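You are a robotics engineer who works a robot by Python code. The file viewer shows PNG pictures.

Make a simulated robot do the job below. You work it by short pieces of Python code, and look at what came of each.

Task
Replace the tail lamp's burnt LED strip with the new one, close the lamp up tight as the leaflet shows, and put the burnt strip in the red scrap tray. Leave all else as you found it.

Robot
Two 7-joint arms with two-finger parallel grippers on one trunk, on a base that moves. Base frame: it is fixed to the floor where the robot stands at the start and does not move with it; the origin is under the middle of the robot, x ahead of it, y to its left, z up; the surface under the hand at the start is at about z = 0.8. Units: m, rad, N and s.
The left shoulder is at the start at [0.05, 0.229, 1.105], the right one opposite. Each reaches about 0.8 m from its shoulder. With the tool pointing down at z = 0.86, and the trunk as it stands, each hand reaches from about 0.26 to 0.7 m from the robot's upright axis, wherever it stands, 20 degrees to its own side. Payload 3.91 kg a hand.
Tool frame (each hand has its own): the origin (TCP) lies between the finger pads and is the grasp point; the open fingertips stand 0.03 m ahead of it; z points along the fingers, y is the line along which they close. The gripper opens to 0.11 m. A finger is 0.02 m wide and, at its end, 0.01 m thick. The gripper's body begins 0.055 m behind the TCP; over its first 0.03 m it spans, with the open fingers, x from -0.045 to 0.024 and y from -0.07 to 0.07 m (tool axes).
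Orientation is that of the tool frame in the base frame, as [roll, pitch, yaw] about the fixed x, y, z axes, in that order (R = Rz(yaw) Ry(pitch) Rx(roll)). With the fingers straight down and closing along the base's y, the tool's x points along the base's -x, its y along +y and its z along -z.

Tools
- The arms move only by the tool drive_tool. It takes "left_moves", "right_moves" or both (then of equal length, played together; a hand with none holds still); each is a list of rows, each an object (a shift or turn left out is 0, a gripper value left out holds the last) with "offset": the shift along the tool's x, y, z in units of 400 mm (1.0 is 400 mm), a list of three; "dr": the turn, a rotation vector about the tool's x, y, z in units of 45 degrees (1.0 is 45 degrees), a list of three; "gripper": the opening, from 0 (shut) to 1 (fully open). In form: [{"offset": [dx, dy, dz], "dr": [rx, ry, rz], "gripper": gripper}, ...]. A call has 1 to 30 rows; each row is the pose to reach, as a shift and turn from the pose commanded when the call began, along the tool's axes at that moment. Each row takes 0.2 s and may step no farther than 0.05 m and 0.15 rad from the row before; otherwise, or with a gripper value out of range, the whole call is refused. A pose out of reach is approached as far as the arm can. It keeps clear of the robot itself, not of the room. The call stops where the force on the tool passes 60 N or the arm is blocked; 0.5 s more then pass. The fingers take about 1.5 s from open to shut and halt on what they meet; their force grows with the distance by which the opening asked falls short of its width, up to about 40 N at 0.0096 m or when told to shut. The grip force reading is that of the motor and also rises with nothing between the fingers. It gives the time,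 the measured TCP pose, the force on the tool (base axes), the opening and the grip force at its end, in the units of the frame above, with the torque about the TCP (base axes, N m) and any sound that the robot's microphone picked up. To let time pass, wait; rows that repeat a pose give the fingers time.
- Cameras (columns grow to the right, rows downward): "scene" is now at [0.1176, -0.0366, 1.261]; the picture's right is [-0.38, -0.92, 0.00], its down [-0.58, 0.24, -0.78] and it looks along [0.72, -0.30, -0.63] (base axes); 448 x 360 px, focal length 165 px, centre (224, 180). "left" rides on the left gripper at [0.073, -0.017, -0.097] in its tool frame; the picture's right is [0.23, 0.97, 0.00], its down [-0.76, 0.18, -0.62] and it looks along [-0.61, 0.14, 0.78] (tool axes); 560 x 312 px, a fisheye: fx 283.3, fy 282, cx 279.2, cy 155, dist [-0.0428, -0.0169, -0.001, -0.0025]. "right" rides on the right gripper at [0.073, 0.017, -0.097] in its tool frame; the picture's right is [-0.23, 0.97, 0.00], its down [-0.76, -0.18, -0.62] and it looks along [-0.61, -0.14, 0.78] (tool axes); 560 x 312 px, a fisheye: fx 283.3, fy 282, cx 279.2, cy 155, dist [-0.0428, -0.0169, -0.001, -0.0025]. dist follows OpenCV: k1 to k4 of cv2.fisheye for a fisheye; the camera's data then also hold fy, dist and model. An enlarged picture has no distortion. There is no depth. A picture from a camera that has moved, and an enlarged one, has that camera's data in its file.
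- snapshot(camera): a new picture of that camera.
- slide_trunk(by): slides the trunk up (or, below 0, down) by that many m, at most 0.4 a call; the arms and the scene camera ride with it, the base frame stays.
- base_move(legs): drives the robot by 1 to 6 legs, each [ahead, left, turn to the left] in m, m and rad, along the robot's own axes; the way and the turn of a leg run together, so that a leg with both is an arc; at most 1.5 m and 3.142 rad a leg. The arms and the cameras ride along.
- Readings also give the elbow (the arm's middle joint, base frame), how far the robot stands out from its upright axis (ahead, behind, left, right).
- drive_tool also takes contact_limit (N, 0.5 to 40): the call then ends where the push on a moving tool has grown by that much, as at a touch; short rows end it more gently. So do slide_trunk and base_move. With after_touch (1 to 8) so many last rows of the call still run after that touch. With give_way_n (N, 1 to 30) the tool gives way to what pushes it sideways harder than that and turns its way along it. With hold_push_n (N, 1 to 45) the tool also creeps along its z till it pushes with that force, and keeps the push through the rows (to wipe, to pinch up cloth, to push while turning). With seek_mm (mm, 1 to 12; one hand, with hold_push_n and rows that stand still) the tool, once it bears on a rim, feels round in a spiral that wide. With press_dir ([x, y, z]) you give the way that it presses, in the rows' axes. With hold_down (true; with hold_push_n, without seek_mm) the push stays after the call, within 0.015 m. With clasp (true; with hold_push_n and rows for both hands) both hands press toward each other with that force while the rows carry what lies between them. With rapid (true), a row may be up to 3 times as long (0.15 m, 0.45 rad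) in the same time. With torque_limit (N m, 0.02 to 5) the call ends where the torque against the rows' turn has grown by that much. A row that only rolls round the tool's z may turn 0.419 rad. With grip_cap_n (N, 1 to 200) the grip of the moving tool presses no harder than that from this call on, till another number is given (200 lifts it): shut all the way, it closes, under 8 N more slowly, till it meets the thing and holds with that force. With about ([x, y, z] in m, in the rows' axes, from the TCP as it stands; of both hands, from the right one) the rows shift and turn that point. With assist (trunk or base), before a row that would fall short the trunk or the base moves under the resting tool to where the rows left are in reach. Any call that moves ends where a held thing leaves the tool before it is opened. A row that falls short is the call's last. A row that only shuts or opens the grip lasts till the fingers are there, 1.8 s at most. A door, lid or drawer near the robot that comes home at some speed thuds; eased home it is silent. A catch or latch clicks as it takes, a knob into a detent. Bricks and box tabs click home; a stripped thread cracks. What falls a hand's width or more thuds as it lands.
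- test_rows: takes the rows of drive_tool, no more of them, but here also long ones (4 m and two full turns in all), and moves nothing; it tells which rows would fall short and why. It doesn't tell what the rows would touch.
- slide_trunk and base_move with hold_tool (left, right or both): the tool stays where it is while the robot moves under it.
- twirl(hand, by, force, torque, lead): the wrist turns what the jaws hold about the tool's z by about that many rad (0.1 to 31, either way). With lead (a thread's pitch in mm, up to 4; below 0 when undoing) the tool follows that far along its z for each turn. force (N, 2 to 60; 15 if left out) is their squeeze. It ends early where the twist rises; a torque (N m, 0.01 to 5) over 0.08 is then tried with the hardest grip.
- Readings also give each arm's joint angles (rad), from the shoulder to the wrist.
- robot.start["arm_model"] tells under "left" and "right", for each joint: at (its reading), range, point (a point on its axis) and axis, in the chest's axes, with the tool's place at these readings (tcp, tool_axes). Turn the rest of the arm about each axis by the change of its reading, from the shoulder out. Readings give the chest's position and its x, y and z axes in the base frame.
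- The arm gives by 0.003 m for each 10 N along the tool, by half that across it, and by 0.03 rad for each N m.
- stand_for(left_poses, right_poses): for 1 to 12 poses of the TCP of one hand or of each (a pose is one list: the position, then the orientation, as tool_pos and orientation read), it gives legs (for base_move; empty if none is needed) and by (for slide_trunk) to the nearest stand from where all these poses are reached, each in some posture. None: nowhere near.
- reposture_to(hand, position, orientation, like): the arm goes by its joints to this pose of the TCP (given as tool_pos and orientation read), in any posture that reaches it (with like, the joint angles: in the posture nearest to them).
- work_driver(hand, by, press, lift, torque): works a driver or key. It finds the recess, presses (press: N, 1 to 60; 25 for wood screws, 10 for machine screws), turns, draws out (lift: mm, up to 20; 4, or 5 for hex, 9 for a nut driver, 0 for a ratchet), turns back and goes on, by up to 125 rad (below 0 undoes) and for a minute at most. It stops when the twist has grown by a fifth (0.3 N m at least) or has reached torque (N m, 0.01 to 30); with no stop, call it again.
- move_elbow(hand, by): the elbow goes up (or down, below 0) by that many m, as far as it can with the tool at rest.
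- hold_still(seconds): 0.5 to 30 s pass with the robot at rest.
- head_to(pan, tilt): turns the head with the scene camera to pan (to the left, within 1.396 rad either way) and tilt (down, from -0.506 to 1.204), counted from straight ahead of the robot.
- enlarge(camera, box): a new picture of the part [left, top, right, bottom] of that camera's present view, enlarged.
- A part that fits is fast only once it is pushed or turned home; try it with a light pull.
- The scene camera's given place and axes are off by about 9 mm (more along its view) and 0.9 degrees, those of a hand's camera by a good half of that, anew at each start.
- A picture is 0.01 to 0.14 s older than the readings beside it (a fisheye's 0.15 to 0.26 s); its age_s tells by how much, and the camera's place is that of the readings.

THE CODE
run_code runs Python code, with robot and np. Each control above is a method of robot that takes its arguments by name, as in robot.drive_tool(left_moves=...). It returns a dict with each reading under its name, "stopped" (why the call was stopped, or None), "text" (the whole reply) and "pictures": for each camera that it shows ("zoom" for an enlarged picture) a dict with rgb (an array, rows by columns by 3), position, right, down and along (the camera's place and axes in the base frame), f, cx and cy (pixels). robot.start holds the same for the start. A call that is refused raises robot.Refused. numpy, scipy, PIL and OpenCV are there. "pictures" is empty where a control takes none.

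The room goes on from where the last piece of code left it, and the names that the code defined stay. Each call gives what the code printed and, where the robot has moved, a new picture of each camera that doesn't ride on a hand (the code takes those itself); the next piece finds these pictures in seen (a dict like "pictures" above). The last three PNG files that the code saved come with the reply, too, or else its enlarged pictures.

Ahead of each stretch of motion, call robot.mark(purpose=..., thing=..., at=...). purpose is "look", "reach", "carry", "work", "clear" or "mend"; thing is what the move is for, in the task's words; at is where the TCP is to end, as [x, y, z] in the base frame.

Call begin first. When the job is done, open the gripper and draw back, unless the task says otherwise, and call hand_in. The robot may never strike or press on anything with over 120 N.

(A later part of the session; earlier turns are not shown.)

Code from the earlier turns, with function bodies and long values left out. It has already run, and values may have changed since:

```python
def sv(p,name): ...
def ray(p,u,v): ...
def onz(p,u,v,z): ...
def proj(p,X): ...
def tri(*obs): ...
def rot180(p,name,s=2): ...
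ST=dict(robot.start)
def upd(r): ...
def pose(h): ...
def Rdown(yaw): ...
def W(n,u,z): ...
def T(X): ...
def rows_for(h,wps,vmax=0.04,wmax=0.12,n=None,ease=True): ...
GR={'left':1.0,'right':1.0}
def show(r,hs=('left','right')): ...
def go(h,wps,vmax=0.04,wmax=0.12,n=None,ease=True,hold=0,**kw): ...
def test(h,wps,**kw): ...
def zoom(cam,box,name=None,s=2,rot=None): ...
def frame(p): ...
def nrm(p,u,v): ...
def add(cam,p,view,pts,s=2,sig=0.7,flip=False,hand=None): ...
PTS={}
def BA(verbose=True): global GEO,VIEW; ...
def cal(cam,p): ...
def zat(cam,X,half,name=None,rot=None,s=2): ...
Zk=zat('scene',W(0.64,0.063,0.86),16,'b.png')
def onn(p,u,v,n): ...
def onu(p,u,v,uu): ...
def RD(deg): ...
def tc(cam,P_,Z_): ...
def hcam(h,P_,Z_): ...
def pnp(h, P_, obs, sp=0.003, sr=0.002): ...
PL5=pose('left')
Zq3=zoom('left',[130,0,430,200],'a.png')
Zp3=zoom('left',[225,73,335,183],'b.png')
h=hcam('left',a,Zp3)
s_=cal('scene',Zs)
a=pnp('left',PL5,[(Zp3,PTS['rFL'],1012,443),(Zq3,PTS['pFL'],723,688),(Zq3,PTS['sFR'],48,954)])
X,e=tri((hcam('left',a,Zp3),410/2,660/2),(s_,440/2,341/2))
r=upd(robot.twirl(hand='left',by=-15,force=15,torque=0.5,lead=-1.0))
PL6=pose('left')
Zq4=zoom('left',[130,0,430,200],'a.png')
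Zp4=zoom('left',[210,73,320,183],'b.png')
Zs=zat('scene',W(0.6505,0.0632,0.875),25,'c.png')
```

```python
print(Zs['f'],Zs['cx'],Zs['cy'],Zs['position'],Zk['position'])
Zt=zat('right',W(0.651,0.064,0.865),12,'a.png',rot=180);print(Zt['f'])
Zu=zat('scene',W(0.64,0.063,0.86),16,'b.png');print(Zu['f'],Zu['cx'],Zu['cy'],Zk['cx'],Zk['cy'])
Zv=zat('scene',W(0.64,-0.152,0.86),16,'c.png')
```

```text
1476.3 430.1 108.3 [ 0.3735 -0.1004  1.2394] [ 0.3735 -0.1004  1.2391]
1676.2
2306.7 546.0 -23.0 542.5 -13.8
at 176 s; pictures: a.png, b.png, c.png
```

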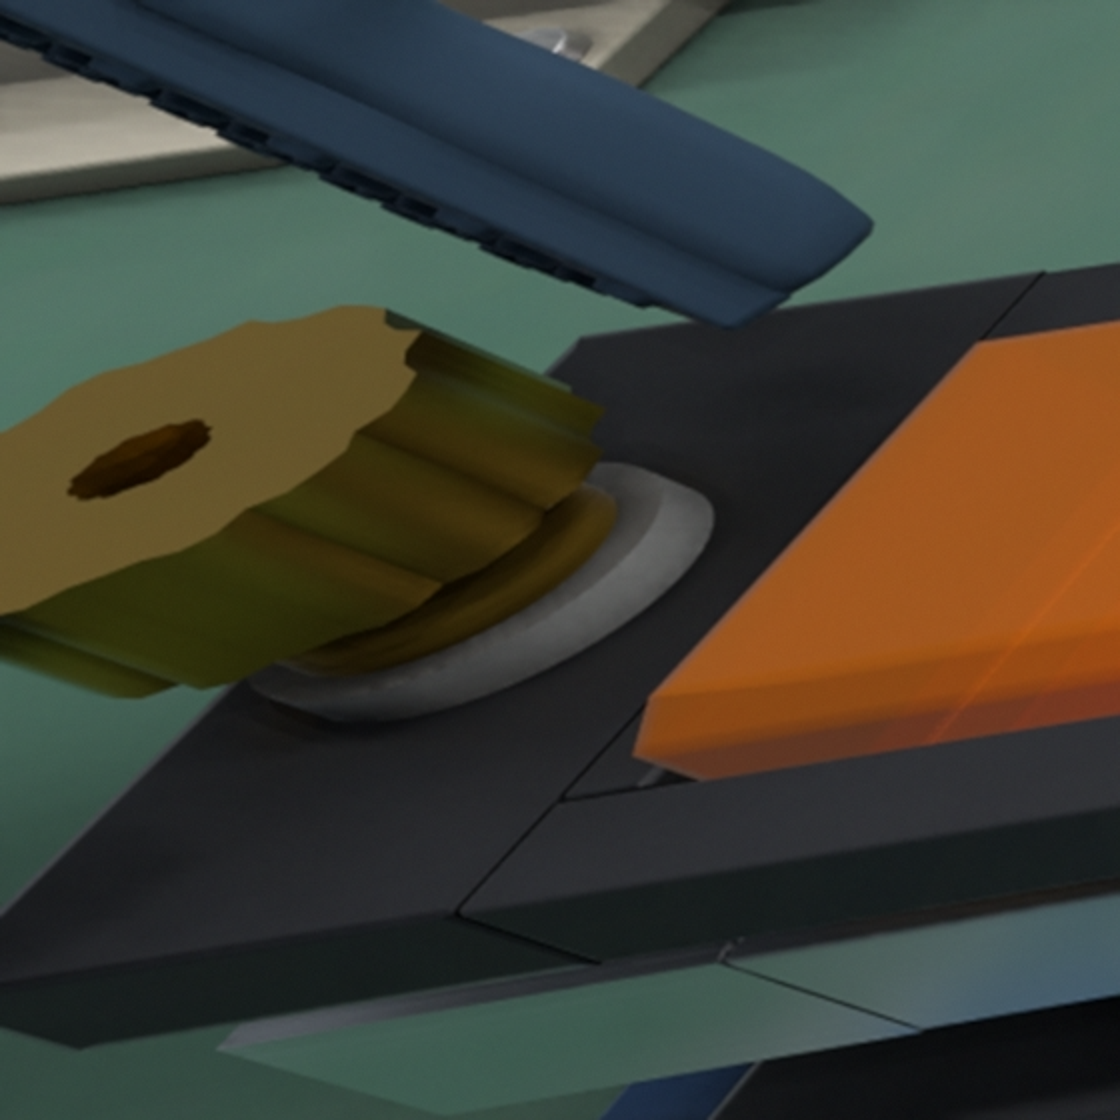

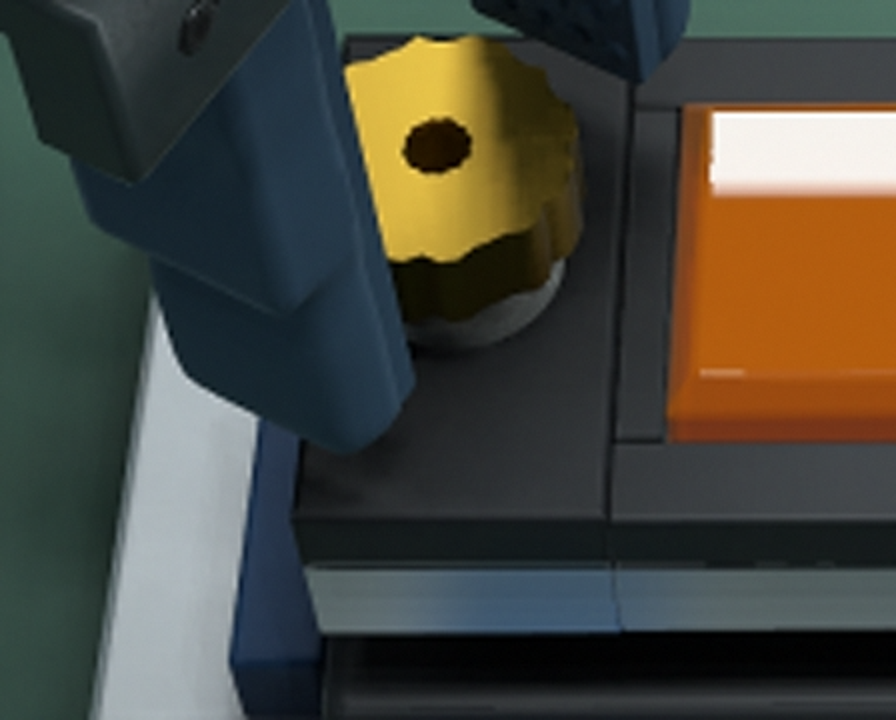

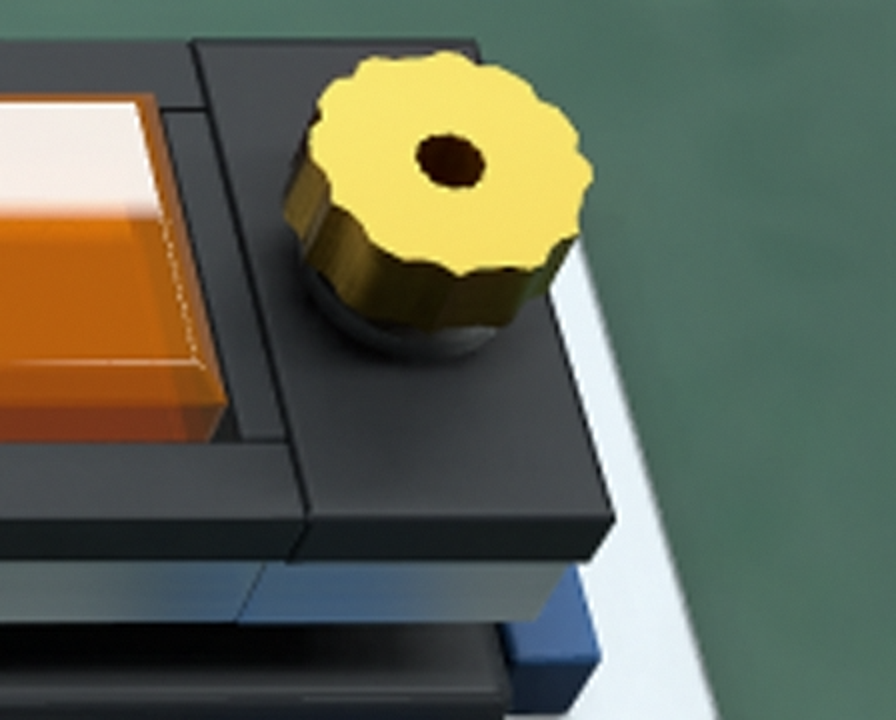

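```python
a=pnp('left',PL6,[(Zq4,PTS['rFL'],705,631),(Zq4,PTS['pFL'],744,651)],sp=0.001);print(T(a[0]))
h=hcam('left',a,Zp4);s_=cal('scene',Zu);rr=cal('right',Zt)
X,e=tri((h,570/2,636/2),(s_,437/2,146/2),(rr,560-140/2,560-459/2));print(T(X),e,a[1].inv().apply(X-a[0]))
print('bezel FL',T(tri((s_,293/2,518/2),(rr,560-(-40)/2,560-990/2))[0]),T(onn(s_,293/2,518/2,0.6242)),T(onn(s_,305/2,565/2,0.6242)),T(onn(s_,320/2,632/2,0.6242)))
k=cal('scene',Zk);print('before',T(onn(k,295/2,540/2,0.6242)),T(onn(k,305/2,580/2,0.6242)),T(onn(k,325/2,638/2,0.6242)))
v_=cal('scene',Zv);print('right end',T(onn(v_,614/2,518/2,0.6253)),T(onn(v_,590/2,561/2,0.6253)),T(onn(v_,535/2,621/2,0.6253)),T(onn(v_,450/2,161/2,0.6528)))
```

```text
pnp d(T) [0.001  0.0004 0.0002] rot [ 0.0001 -0.0004 -0.0002] res [-0.4  0.4  0.  -0.2]
[0.6516 0.0644 0.901 ]
[0.6515 0.0641 0.8778] [array([ 1.3, -1.8]), array([-1. ,  0.6]), array([-1. ,  2.4])] [0.     0.0001 0.0232]
bezel FL [0.6237 0.077  0.8574] [0.6242 0.0772 0.8566] [0.6242 0.0772 0.848 ] [0.6242 0.0775 0.8352]
before [0.6242 0.0774 0.8546] [0.6242 0.0774 0.8471] [0.6242 0.077  0.836 ]
right end [ 0.6253 -0.1666  0.8565] [ 0.6253 -0.1668  0.8486] [ 0.6253 -0.165   0.8372] [ 0.6528 -0.1519  0.875 ]
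at 176 s; pictures: none, as the robot has not moved
```

```python
GR['left']=0.0373/0.11
p,q=pose('left')
r=go('left',[(p+[0,0,-0.002],RD(61),None)],n=2)
r=upd(robot.drive_tool(left_moves=[{'gripper':0.0}],grip_cap_n=15));GR['left']=0;show(r,('left',))
Zg1=zoom('left',[210,73,320,183],'a.png');PG1=pose('left')
r=upd(robot.drive_tool(left_moves=[{'offset':[0,0,-d/0.4]} for d in(0.001,0.002,0.003,0.004,0.006,0.008,0.010,0.012)],contact_limit=4));show(r,('left',))
Zg2=zoom('left',[210,73,320,183],'b.png');zat('right',W(0.651,0.064,0.868),14,'c.png',rot=180);
```

```text
t 176.8 stopped: None
  left T [0.6504 0.0639 0.8983] rot(deg) [ 0.16  0.23 61.17] F [0.2, -0.1, 0.8] M [-0.01, 0.03, 0.0] w 0.0373 g 0.1 elb [0.5957 0.3484 1.0131]
   ["left joints allow a turn about the tool's z of: [5.411, -0.524]"]
t 178.3 stopped: None
  left T [0.6504 0.0639 0.8982] rot(deg) [-0.09 -0.03 61.34] F [-0.7, 0.5, 0.0] M [0.02, -0.03, -0.01] w 0.0247 g 11.5 elb [0.5976 0.3522 1.0139]
   ["left joints allow a turn about the tool's z of: [5.411, -0.524]"]
t 179.4 stopped: stopped in row 3 (left hand): the force on the tool changed by as much as was asked; the commanded pose now lies on the row's line, as far along as the tool got
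  left T [0.6508 0.0647 0.8983] rot(deg) [-0.09 -0.03 61.34] F [-0.1, -0.3, -0.1] M [0.0, 0.02, 0.0] w 0.0246 g 12.1 elb [0.5997 0.3537 1.0242]
   ["left joints allow a turn about the tool's z of: [5.411, -0.524]", "stopped in row 3 (left hand): the force on the tool changed by as much as was asked; the commanded pose now lies on the row's line, as far along as the tool got"]
at 179 s; pictures: scene, a.png, b.png, c.png
```

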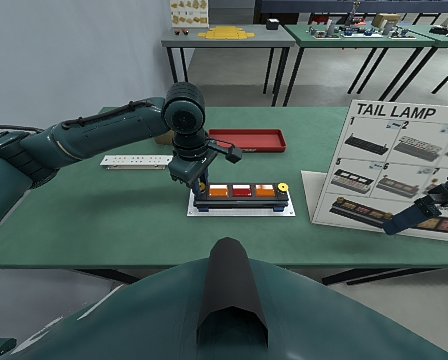

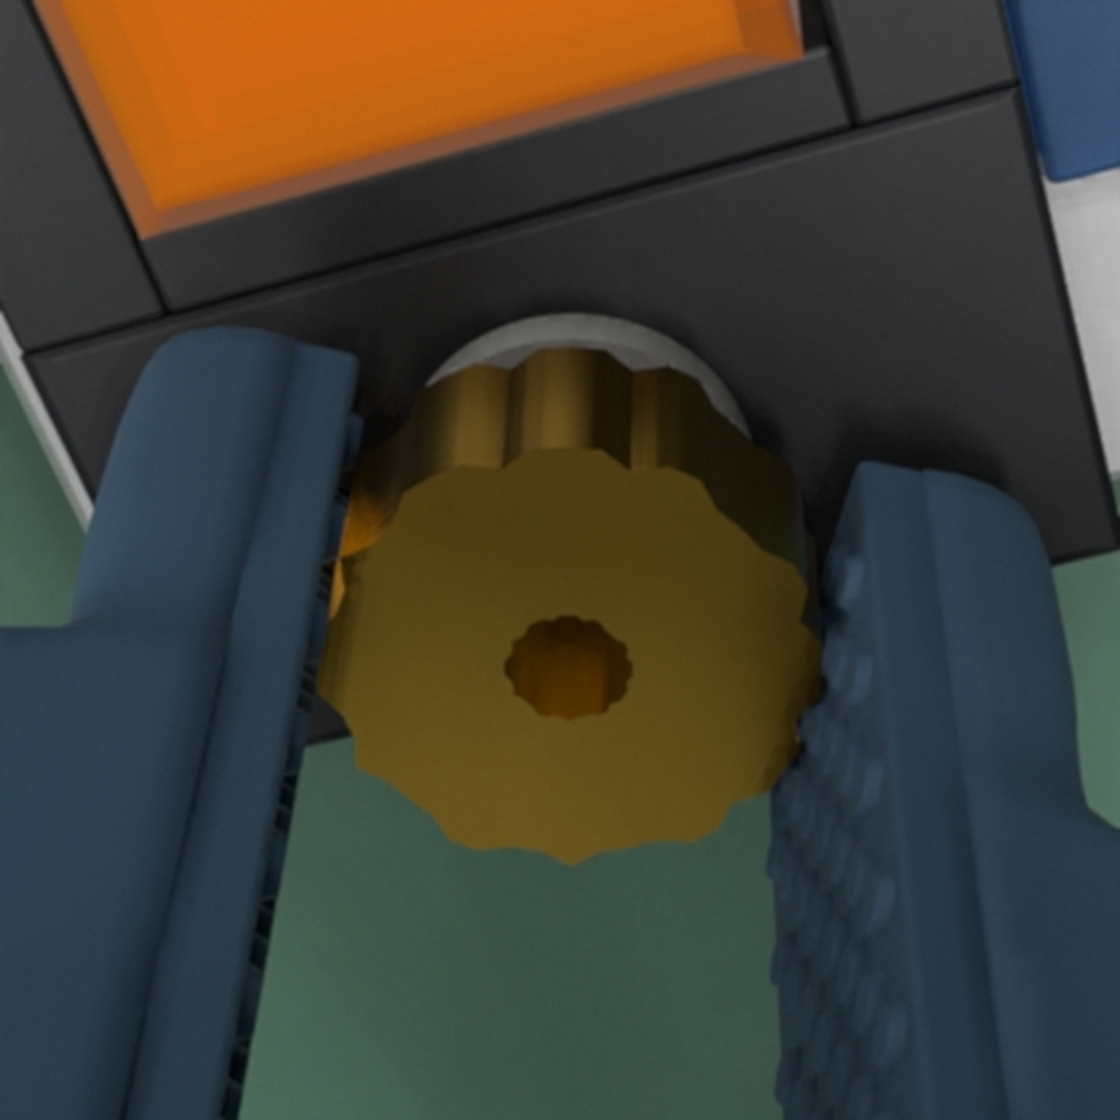

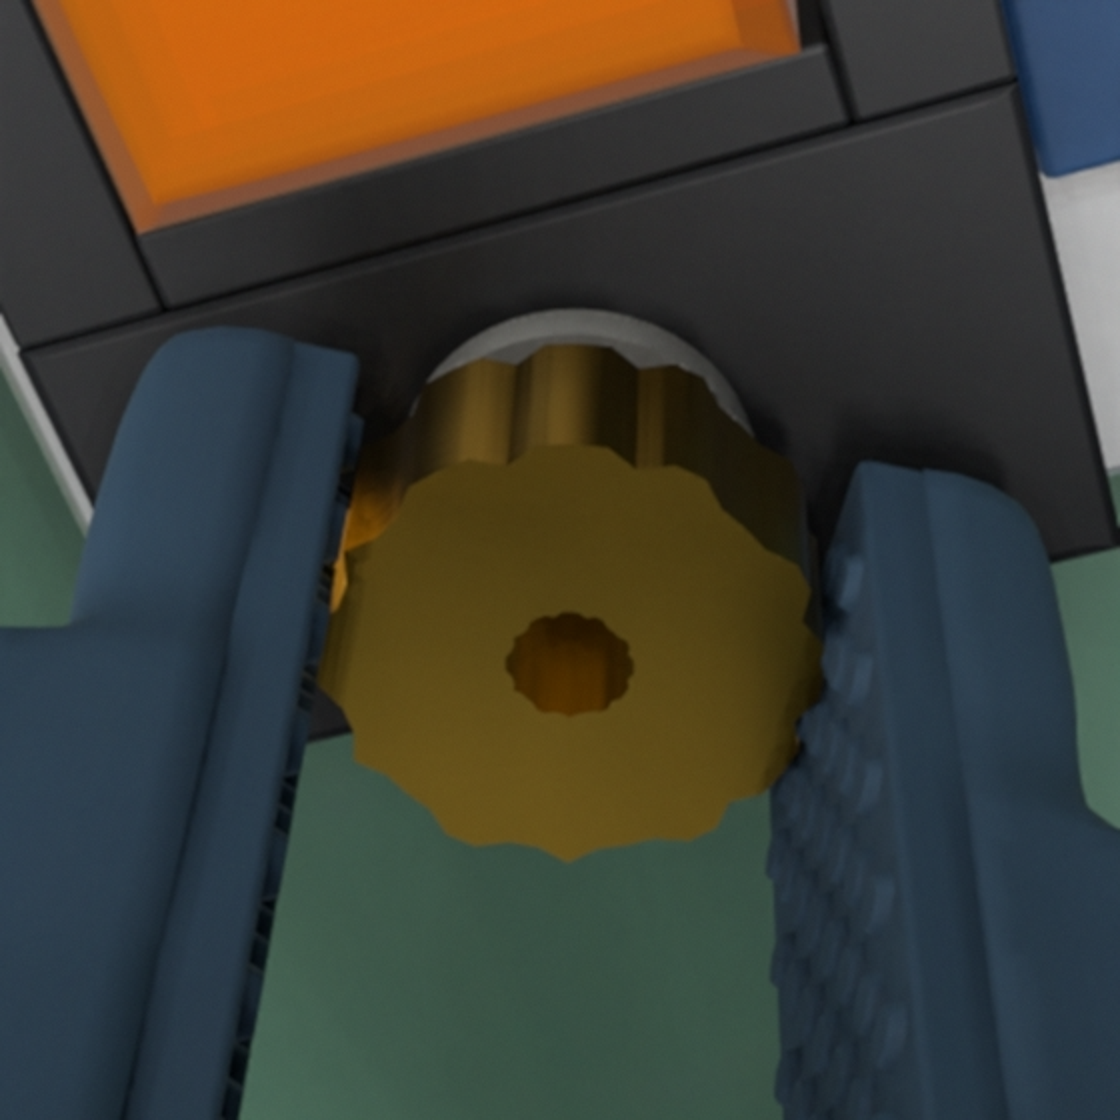

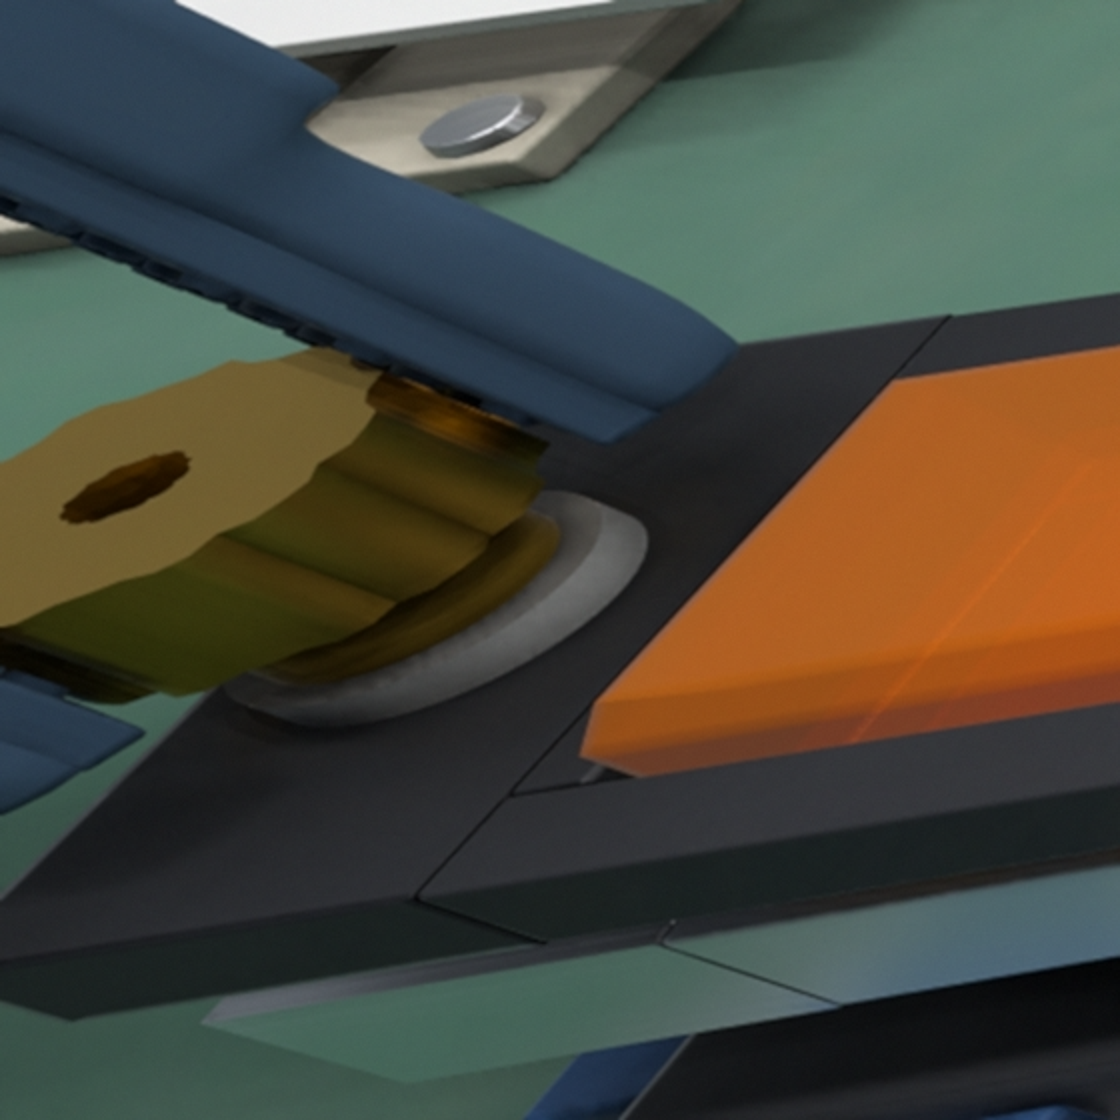

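```python
def rollrows(a0,a1,z,g,step=0.41):
    n=int(np.ceil(abs(a1-a0)/step))
    return [{'offset':[0,0,z/0.4],'dr':[0,0,float(a/(np.pi/4))],'gripper':g} for a in np.linspace(a0,a1,n+1)[1:]]
def row(a,z,g): return {'offset':[0,0,z/0.4],'dr':[0,0,float(a/(np.pi/4))],'gripper':g}
GO=0.035/0.11
A=np.pi
rows=[row(0,0,GO)]+rollrows(0,A,0,GO)+[row(A,0,0.0),row(A,-0.0012,0.0)]+rollrows(A,0,-0.0012,0.0)+[row(0,-0.0012,0.0)]*3
r=upd(robot.drive_tool(left_moves=rows));show(r,('left',));print(r.get('left_mean force'),ST['left_joint angles'])
Zg2=zoom('left',[210,73,320,183],'b.png');zat('right',W(0.651,0.064,0.868),14,'c.png',rot=180);
```

```text
t 185.5 stopped: None
  left T [0.6498 0.0642 0.9002] rot(deg) [-0.24  0.06 61.28] F [0.8, -2.5, -0.5] M [-0.08, -0.02, 0.0] w 0.0251 g 12.9 elb [0.6009 0.3585 1.038 ]
   ["left joints allow a turn about the tool's z of: [5.411, -0.524]"]
[-0.7, -2.92, -0.77] [1.326, 0.483, -1.342, 1.993, 1.415, -1.758, 2.539]
at 186 s; pictures: scene, b.png, c.png
```

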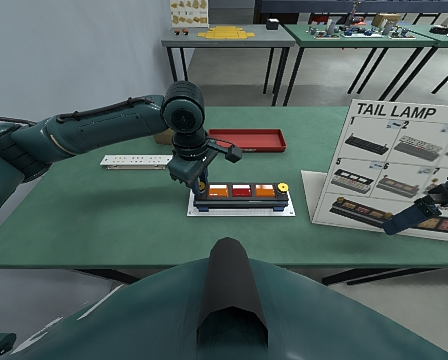

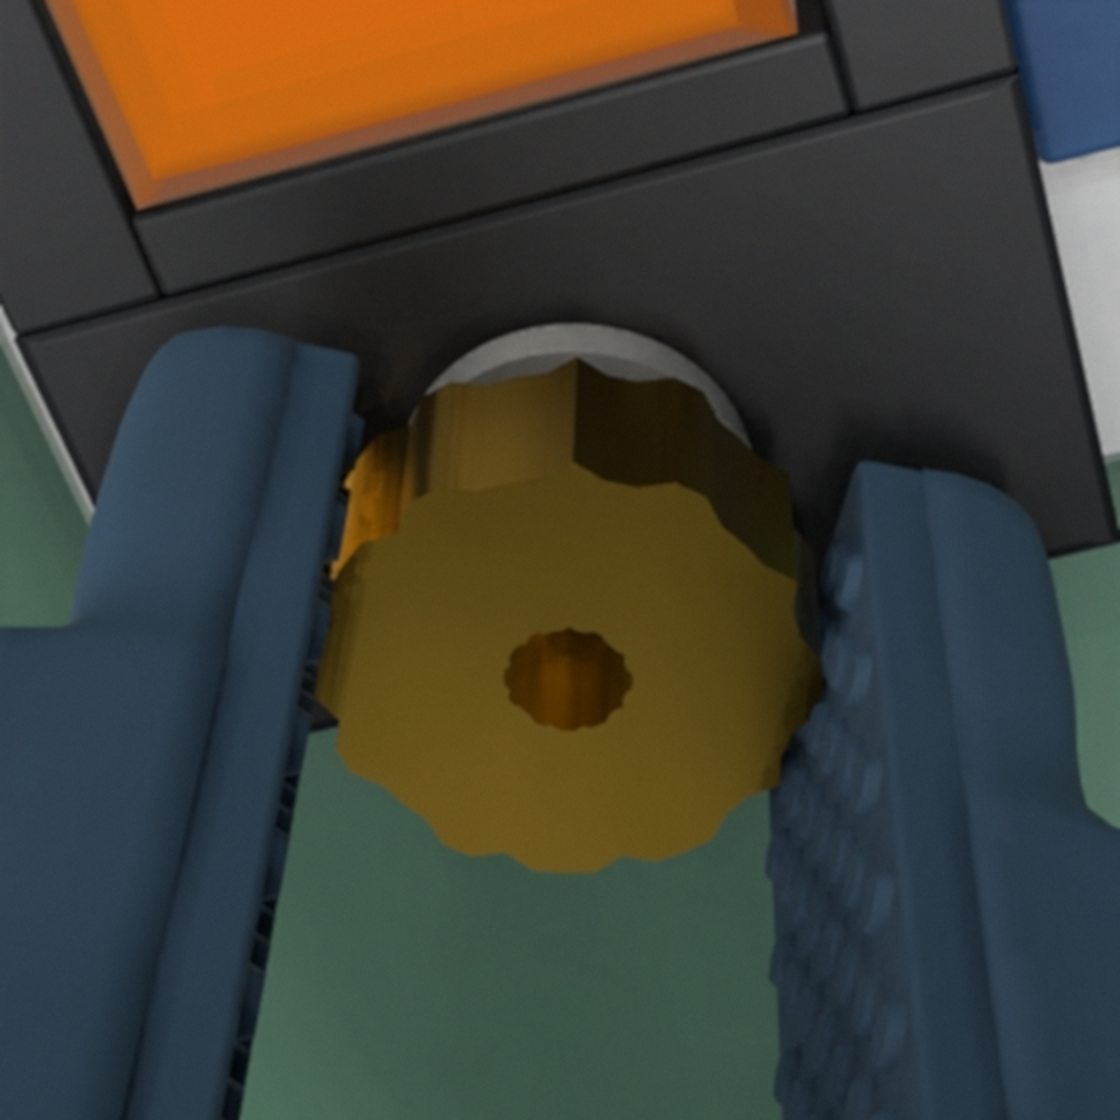

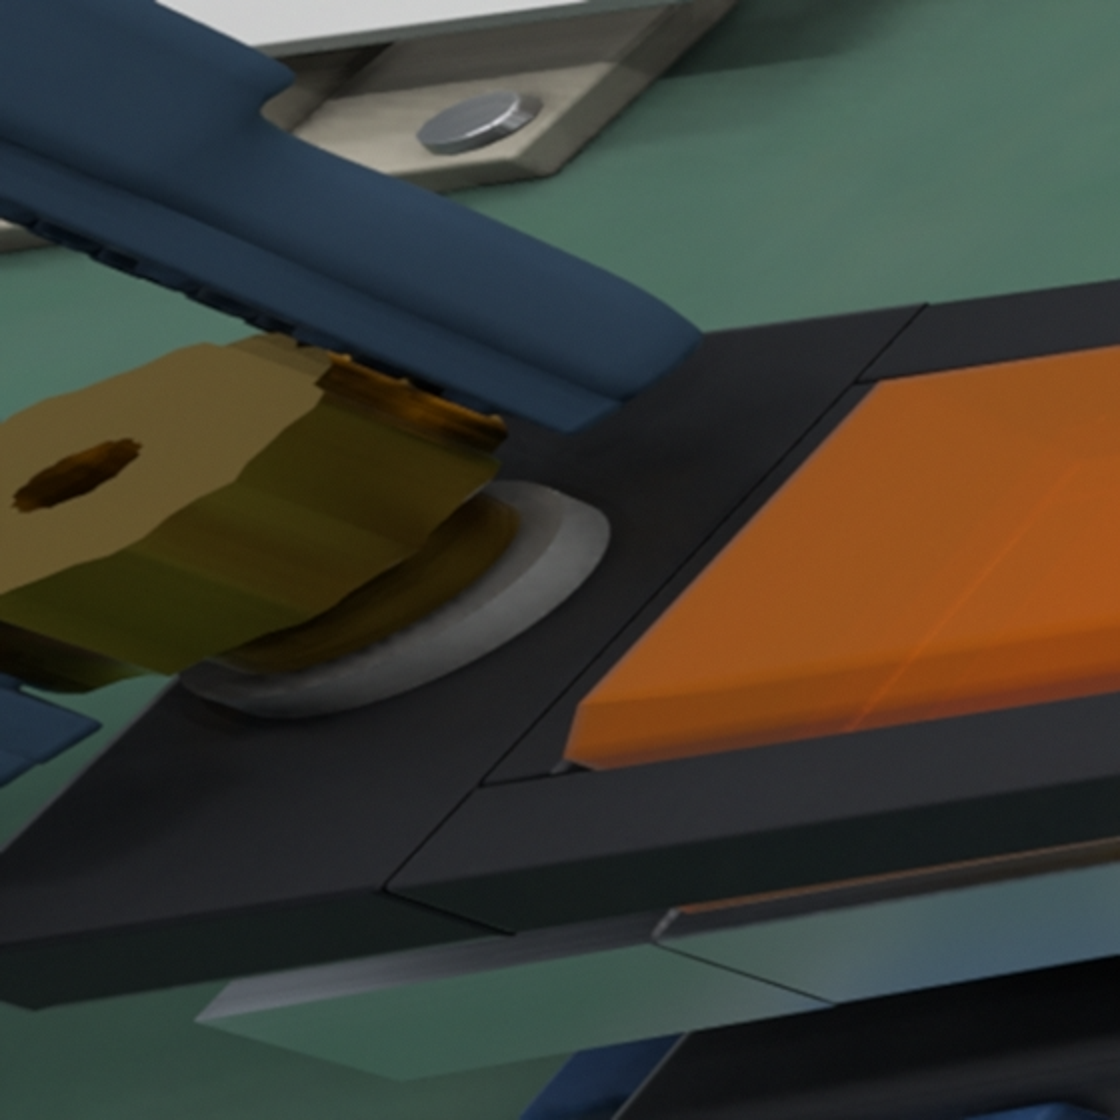

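```python
r=upd(robot.drive_tool(left_moves=[{'offset':[0,0,-d/0.4]} for d in(0.001,0.002,0.003,0.004,0.006,0.008,0.010)],contact_limit=4));show(r,('left',))
Zg2=zoom('left',[210,73,320,183],'b.png');Zt2=zat('right',W(0.651,0.064,0.870),16,'c.png',rot=180);Zw=zoom('scene',[188,172,296,218],'a.png')
```

```text
t 191.7 stopped: None
  left T [0.6511 0.0652 0.911 ] rot(deg) [-0.18  0.07 60.94] F [0.4, 0.1, -0.5] M [-0.01, 0.04, 0.02] w 0.0251 g 12.8 elb [0.6021 0.3562 1.0424]
   ["left joints allow a turn about the tool's z of: [5.411, -0.524]"]
at 192 s; pictures: scene, b.png, c.png, a.png
```

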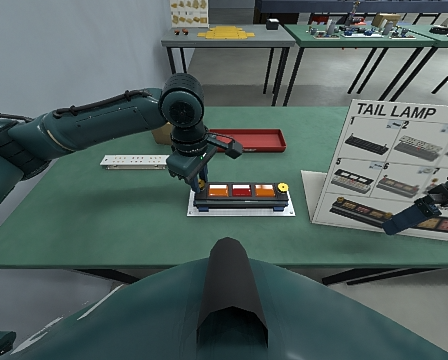

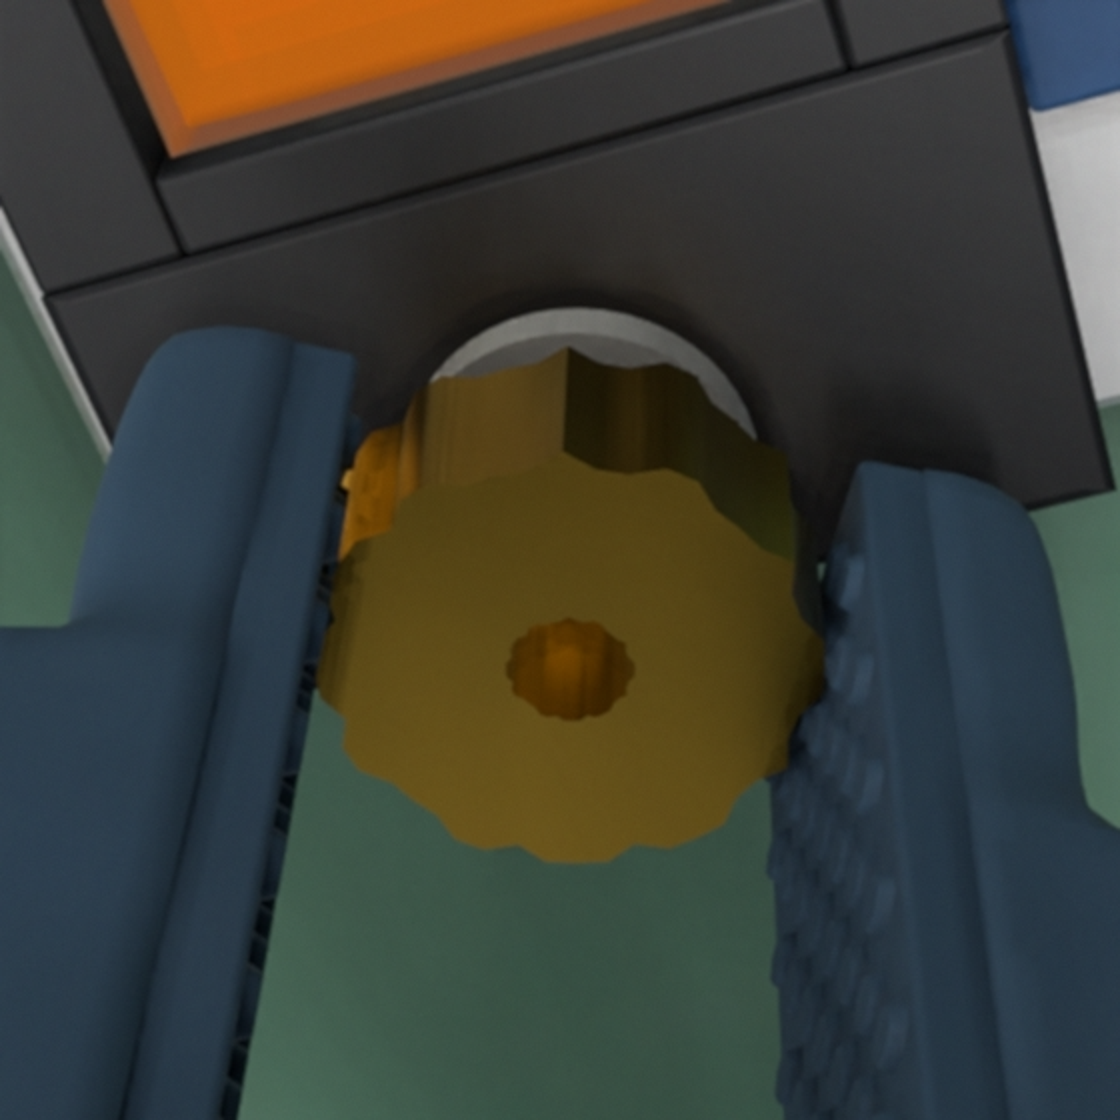

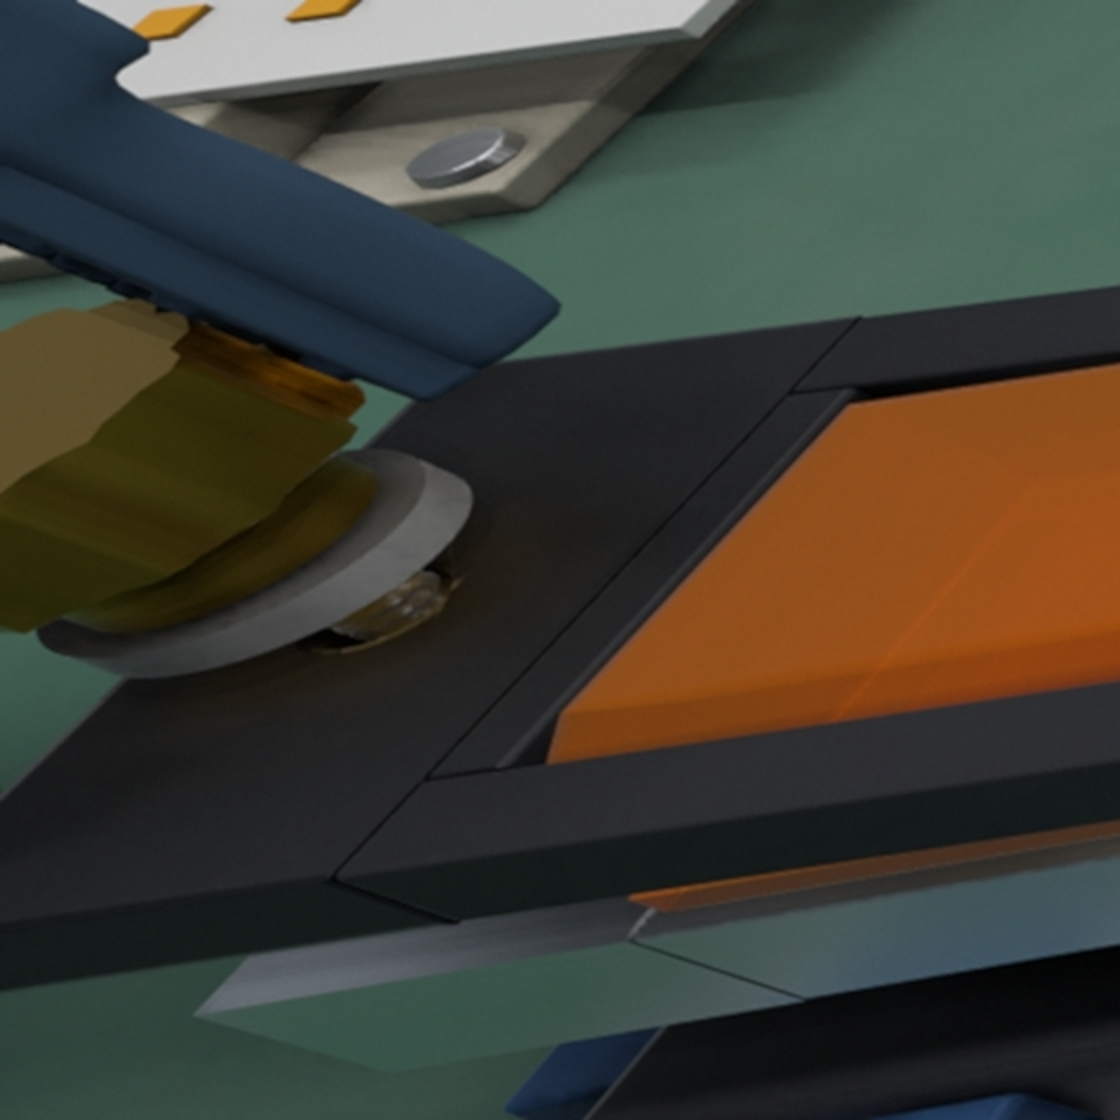

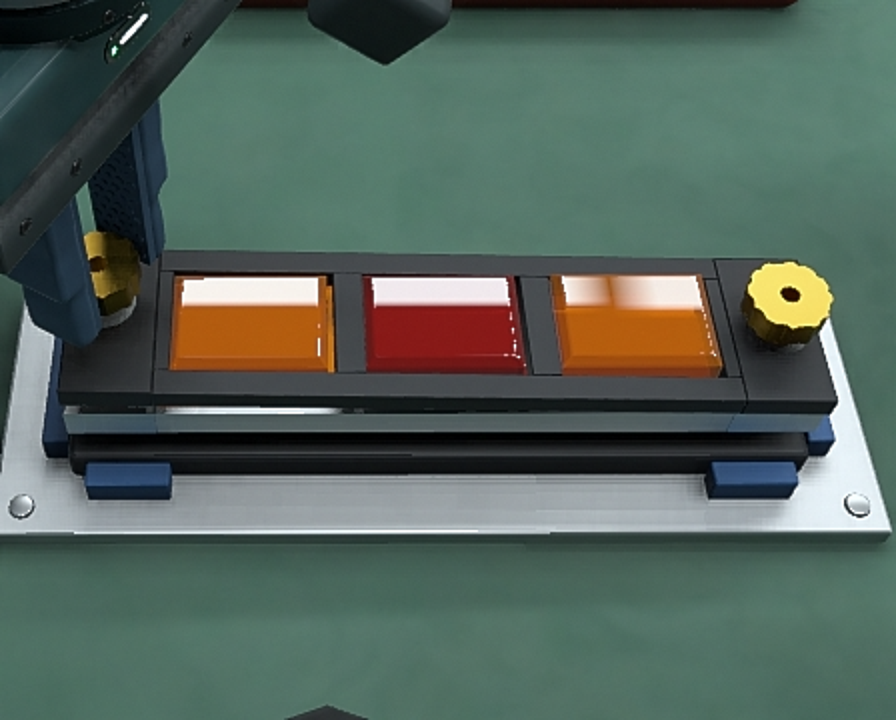

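```python
Zt3=zat('right',W(0.651,0.064,0.876),12,'a.png',rot=180);print(Zt3['f'])
Zt4=zoom('right',[440,105,560,200],'b.png',rot=180)
Zu2=zat('scene',W(0.645,0.063,0.868),16,'c.png')
r=robot.hold_still(seconds=1);print(r['left_ft_force'],r.get('left_mean force'),r.get('right_mean force'))
```

```text
2010.9
[-0.3, -0.5, -1.2] [0.11, 0.15, -0.53] [0.17, -0.12, 0.01]
at 193 s; pictures: scene, a.png, b.png, c.png
```

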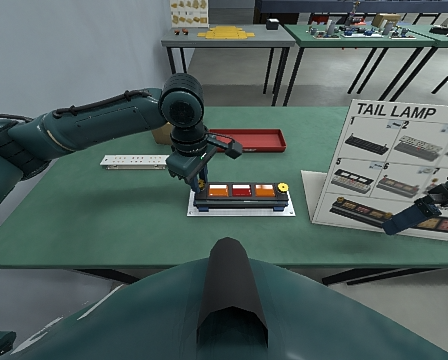

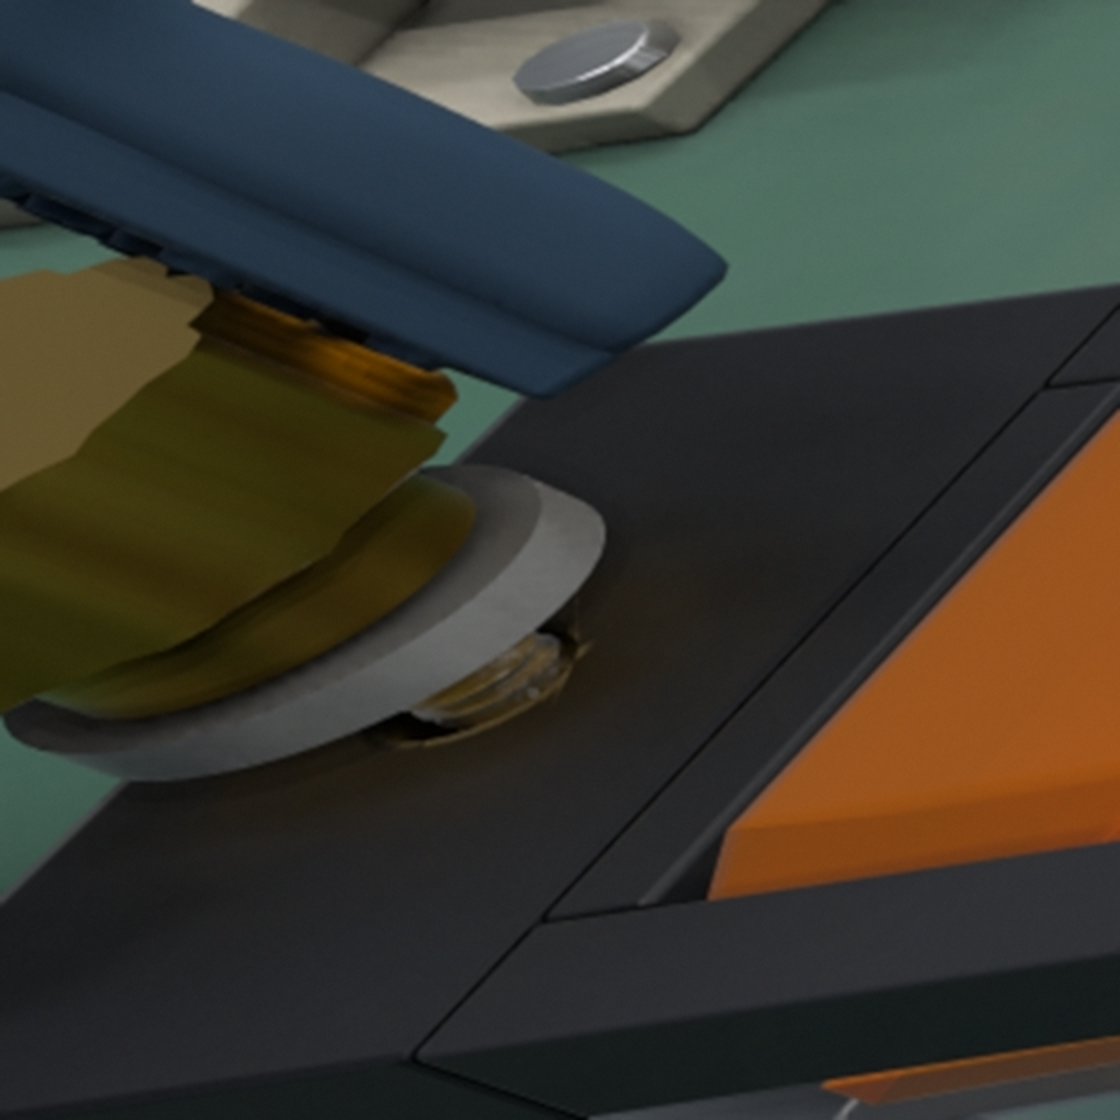

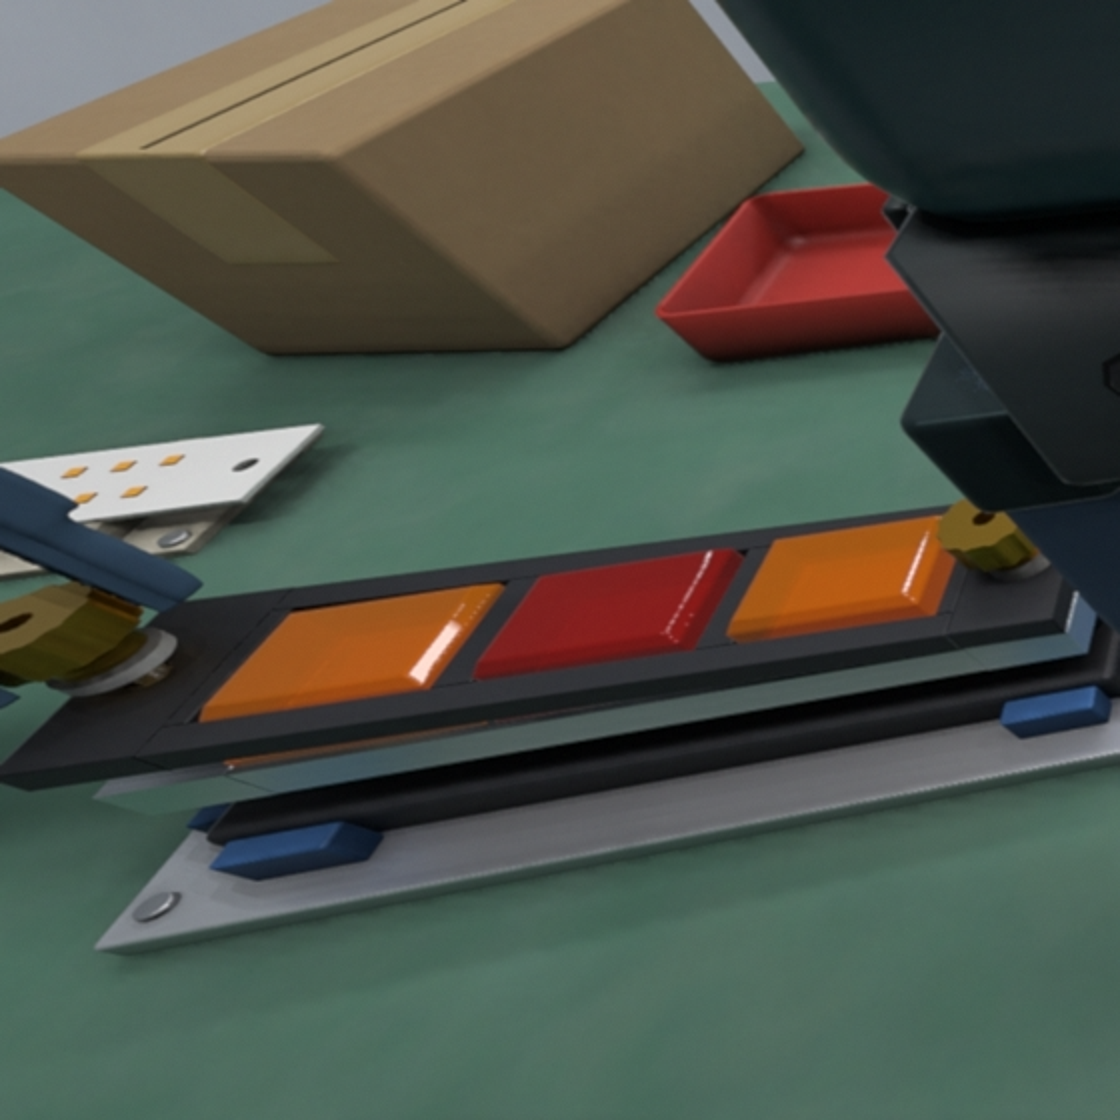

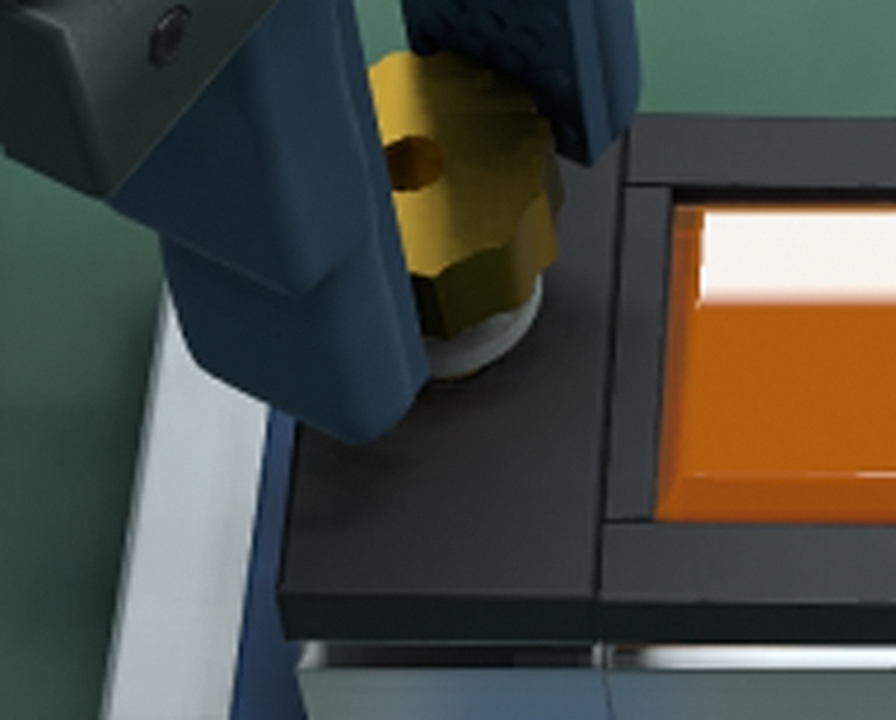

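```python
robot.mark(purpose='carry',thing='left thumb nut',at=list(W(0.76,0.064,0.840)))
r=go('left',[(W(0.6515,0.0645,0.918),None,None),(W(0.70,0.064,0.915),RD(45),None),(W(0.745,0.064,0.88),RD(28),None),(W(0.76,0.064,0.850),RD(20),None)],vmax=0.018)
zoom('left',[210,73,320,183],'a.png');zat('right',W(0.76,0.064,0.82),16,'b.png',rot=180);Zw=zoom('scene',[188,172,296,218],'c.png')
```

```text
t 195.2 stopped: None
  left T [0.7596 0.0635 0.8492] rot(deg) [ 0.25 -0.2  20.37] F [0.5, -0.3, 0.3] M [-0.01, 0.02, -0.02] w 0.0251 g 13.0 elb [0.6109 0.3226 1.0446]
   ["left joints allow a turn about the tool's z of: [4.363, -1.571]"]
at 195 s; pictures: scene, a.png, b.png, c.png
```

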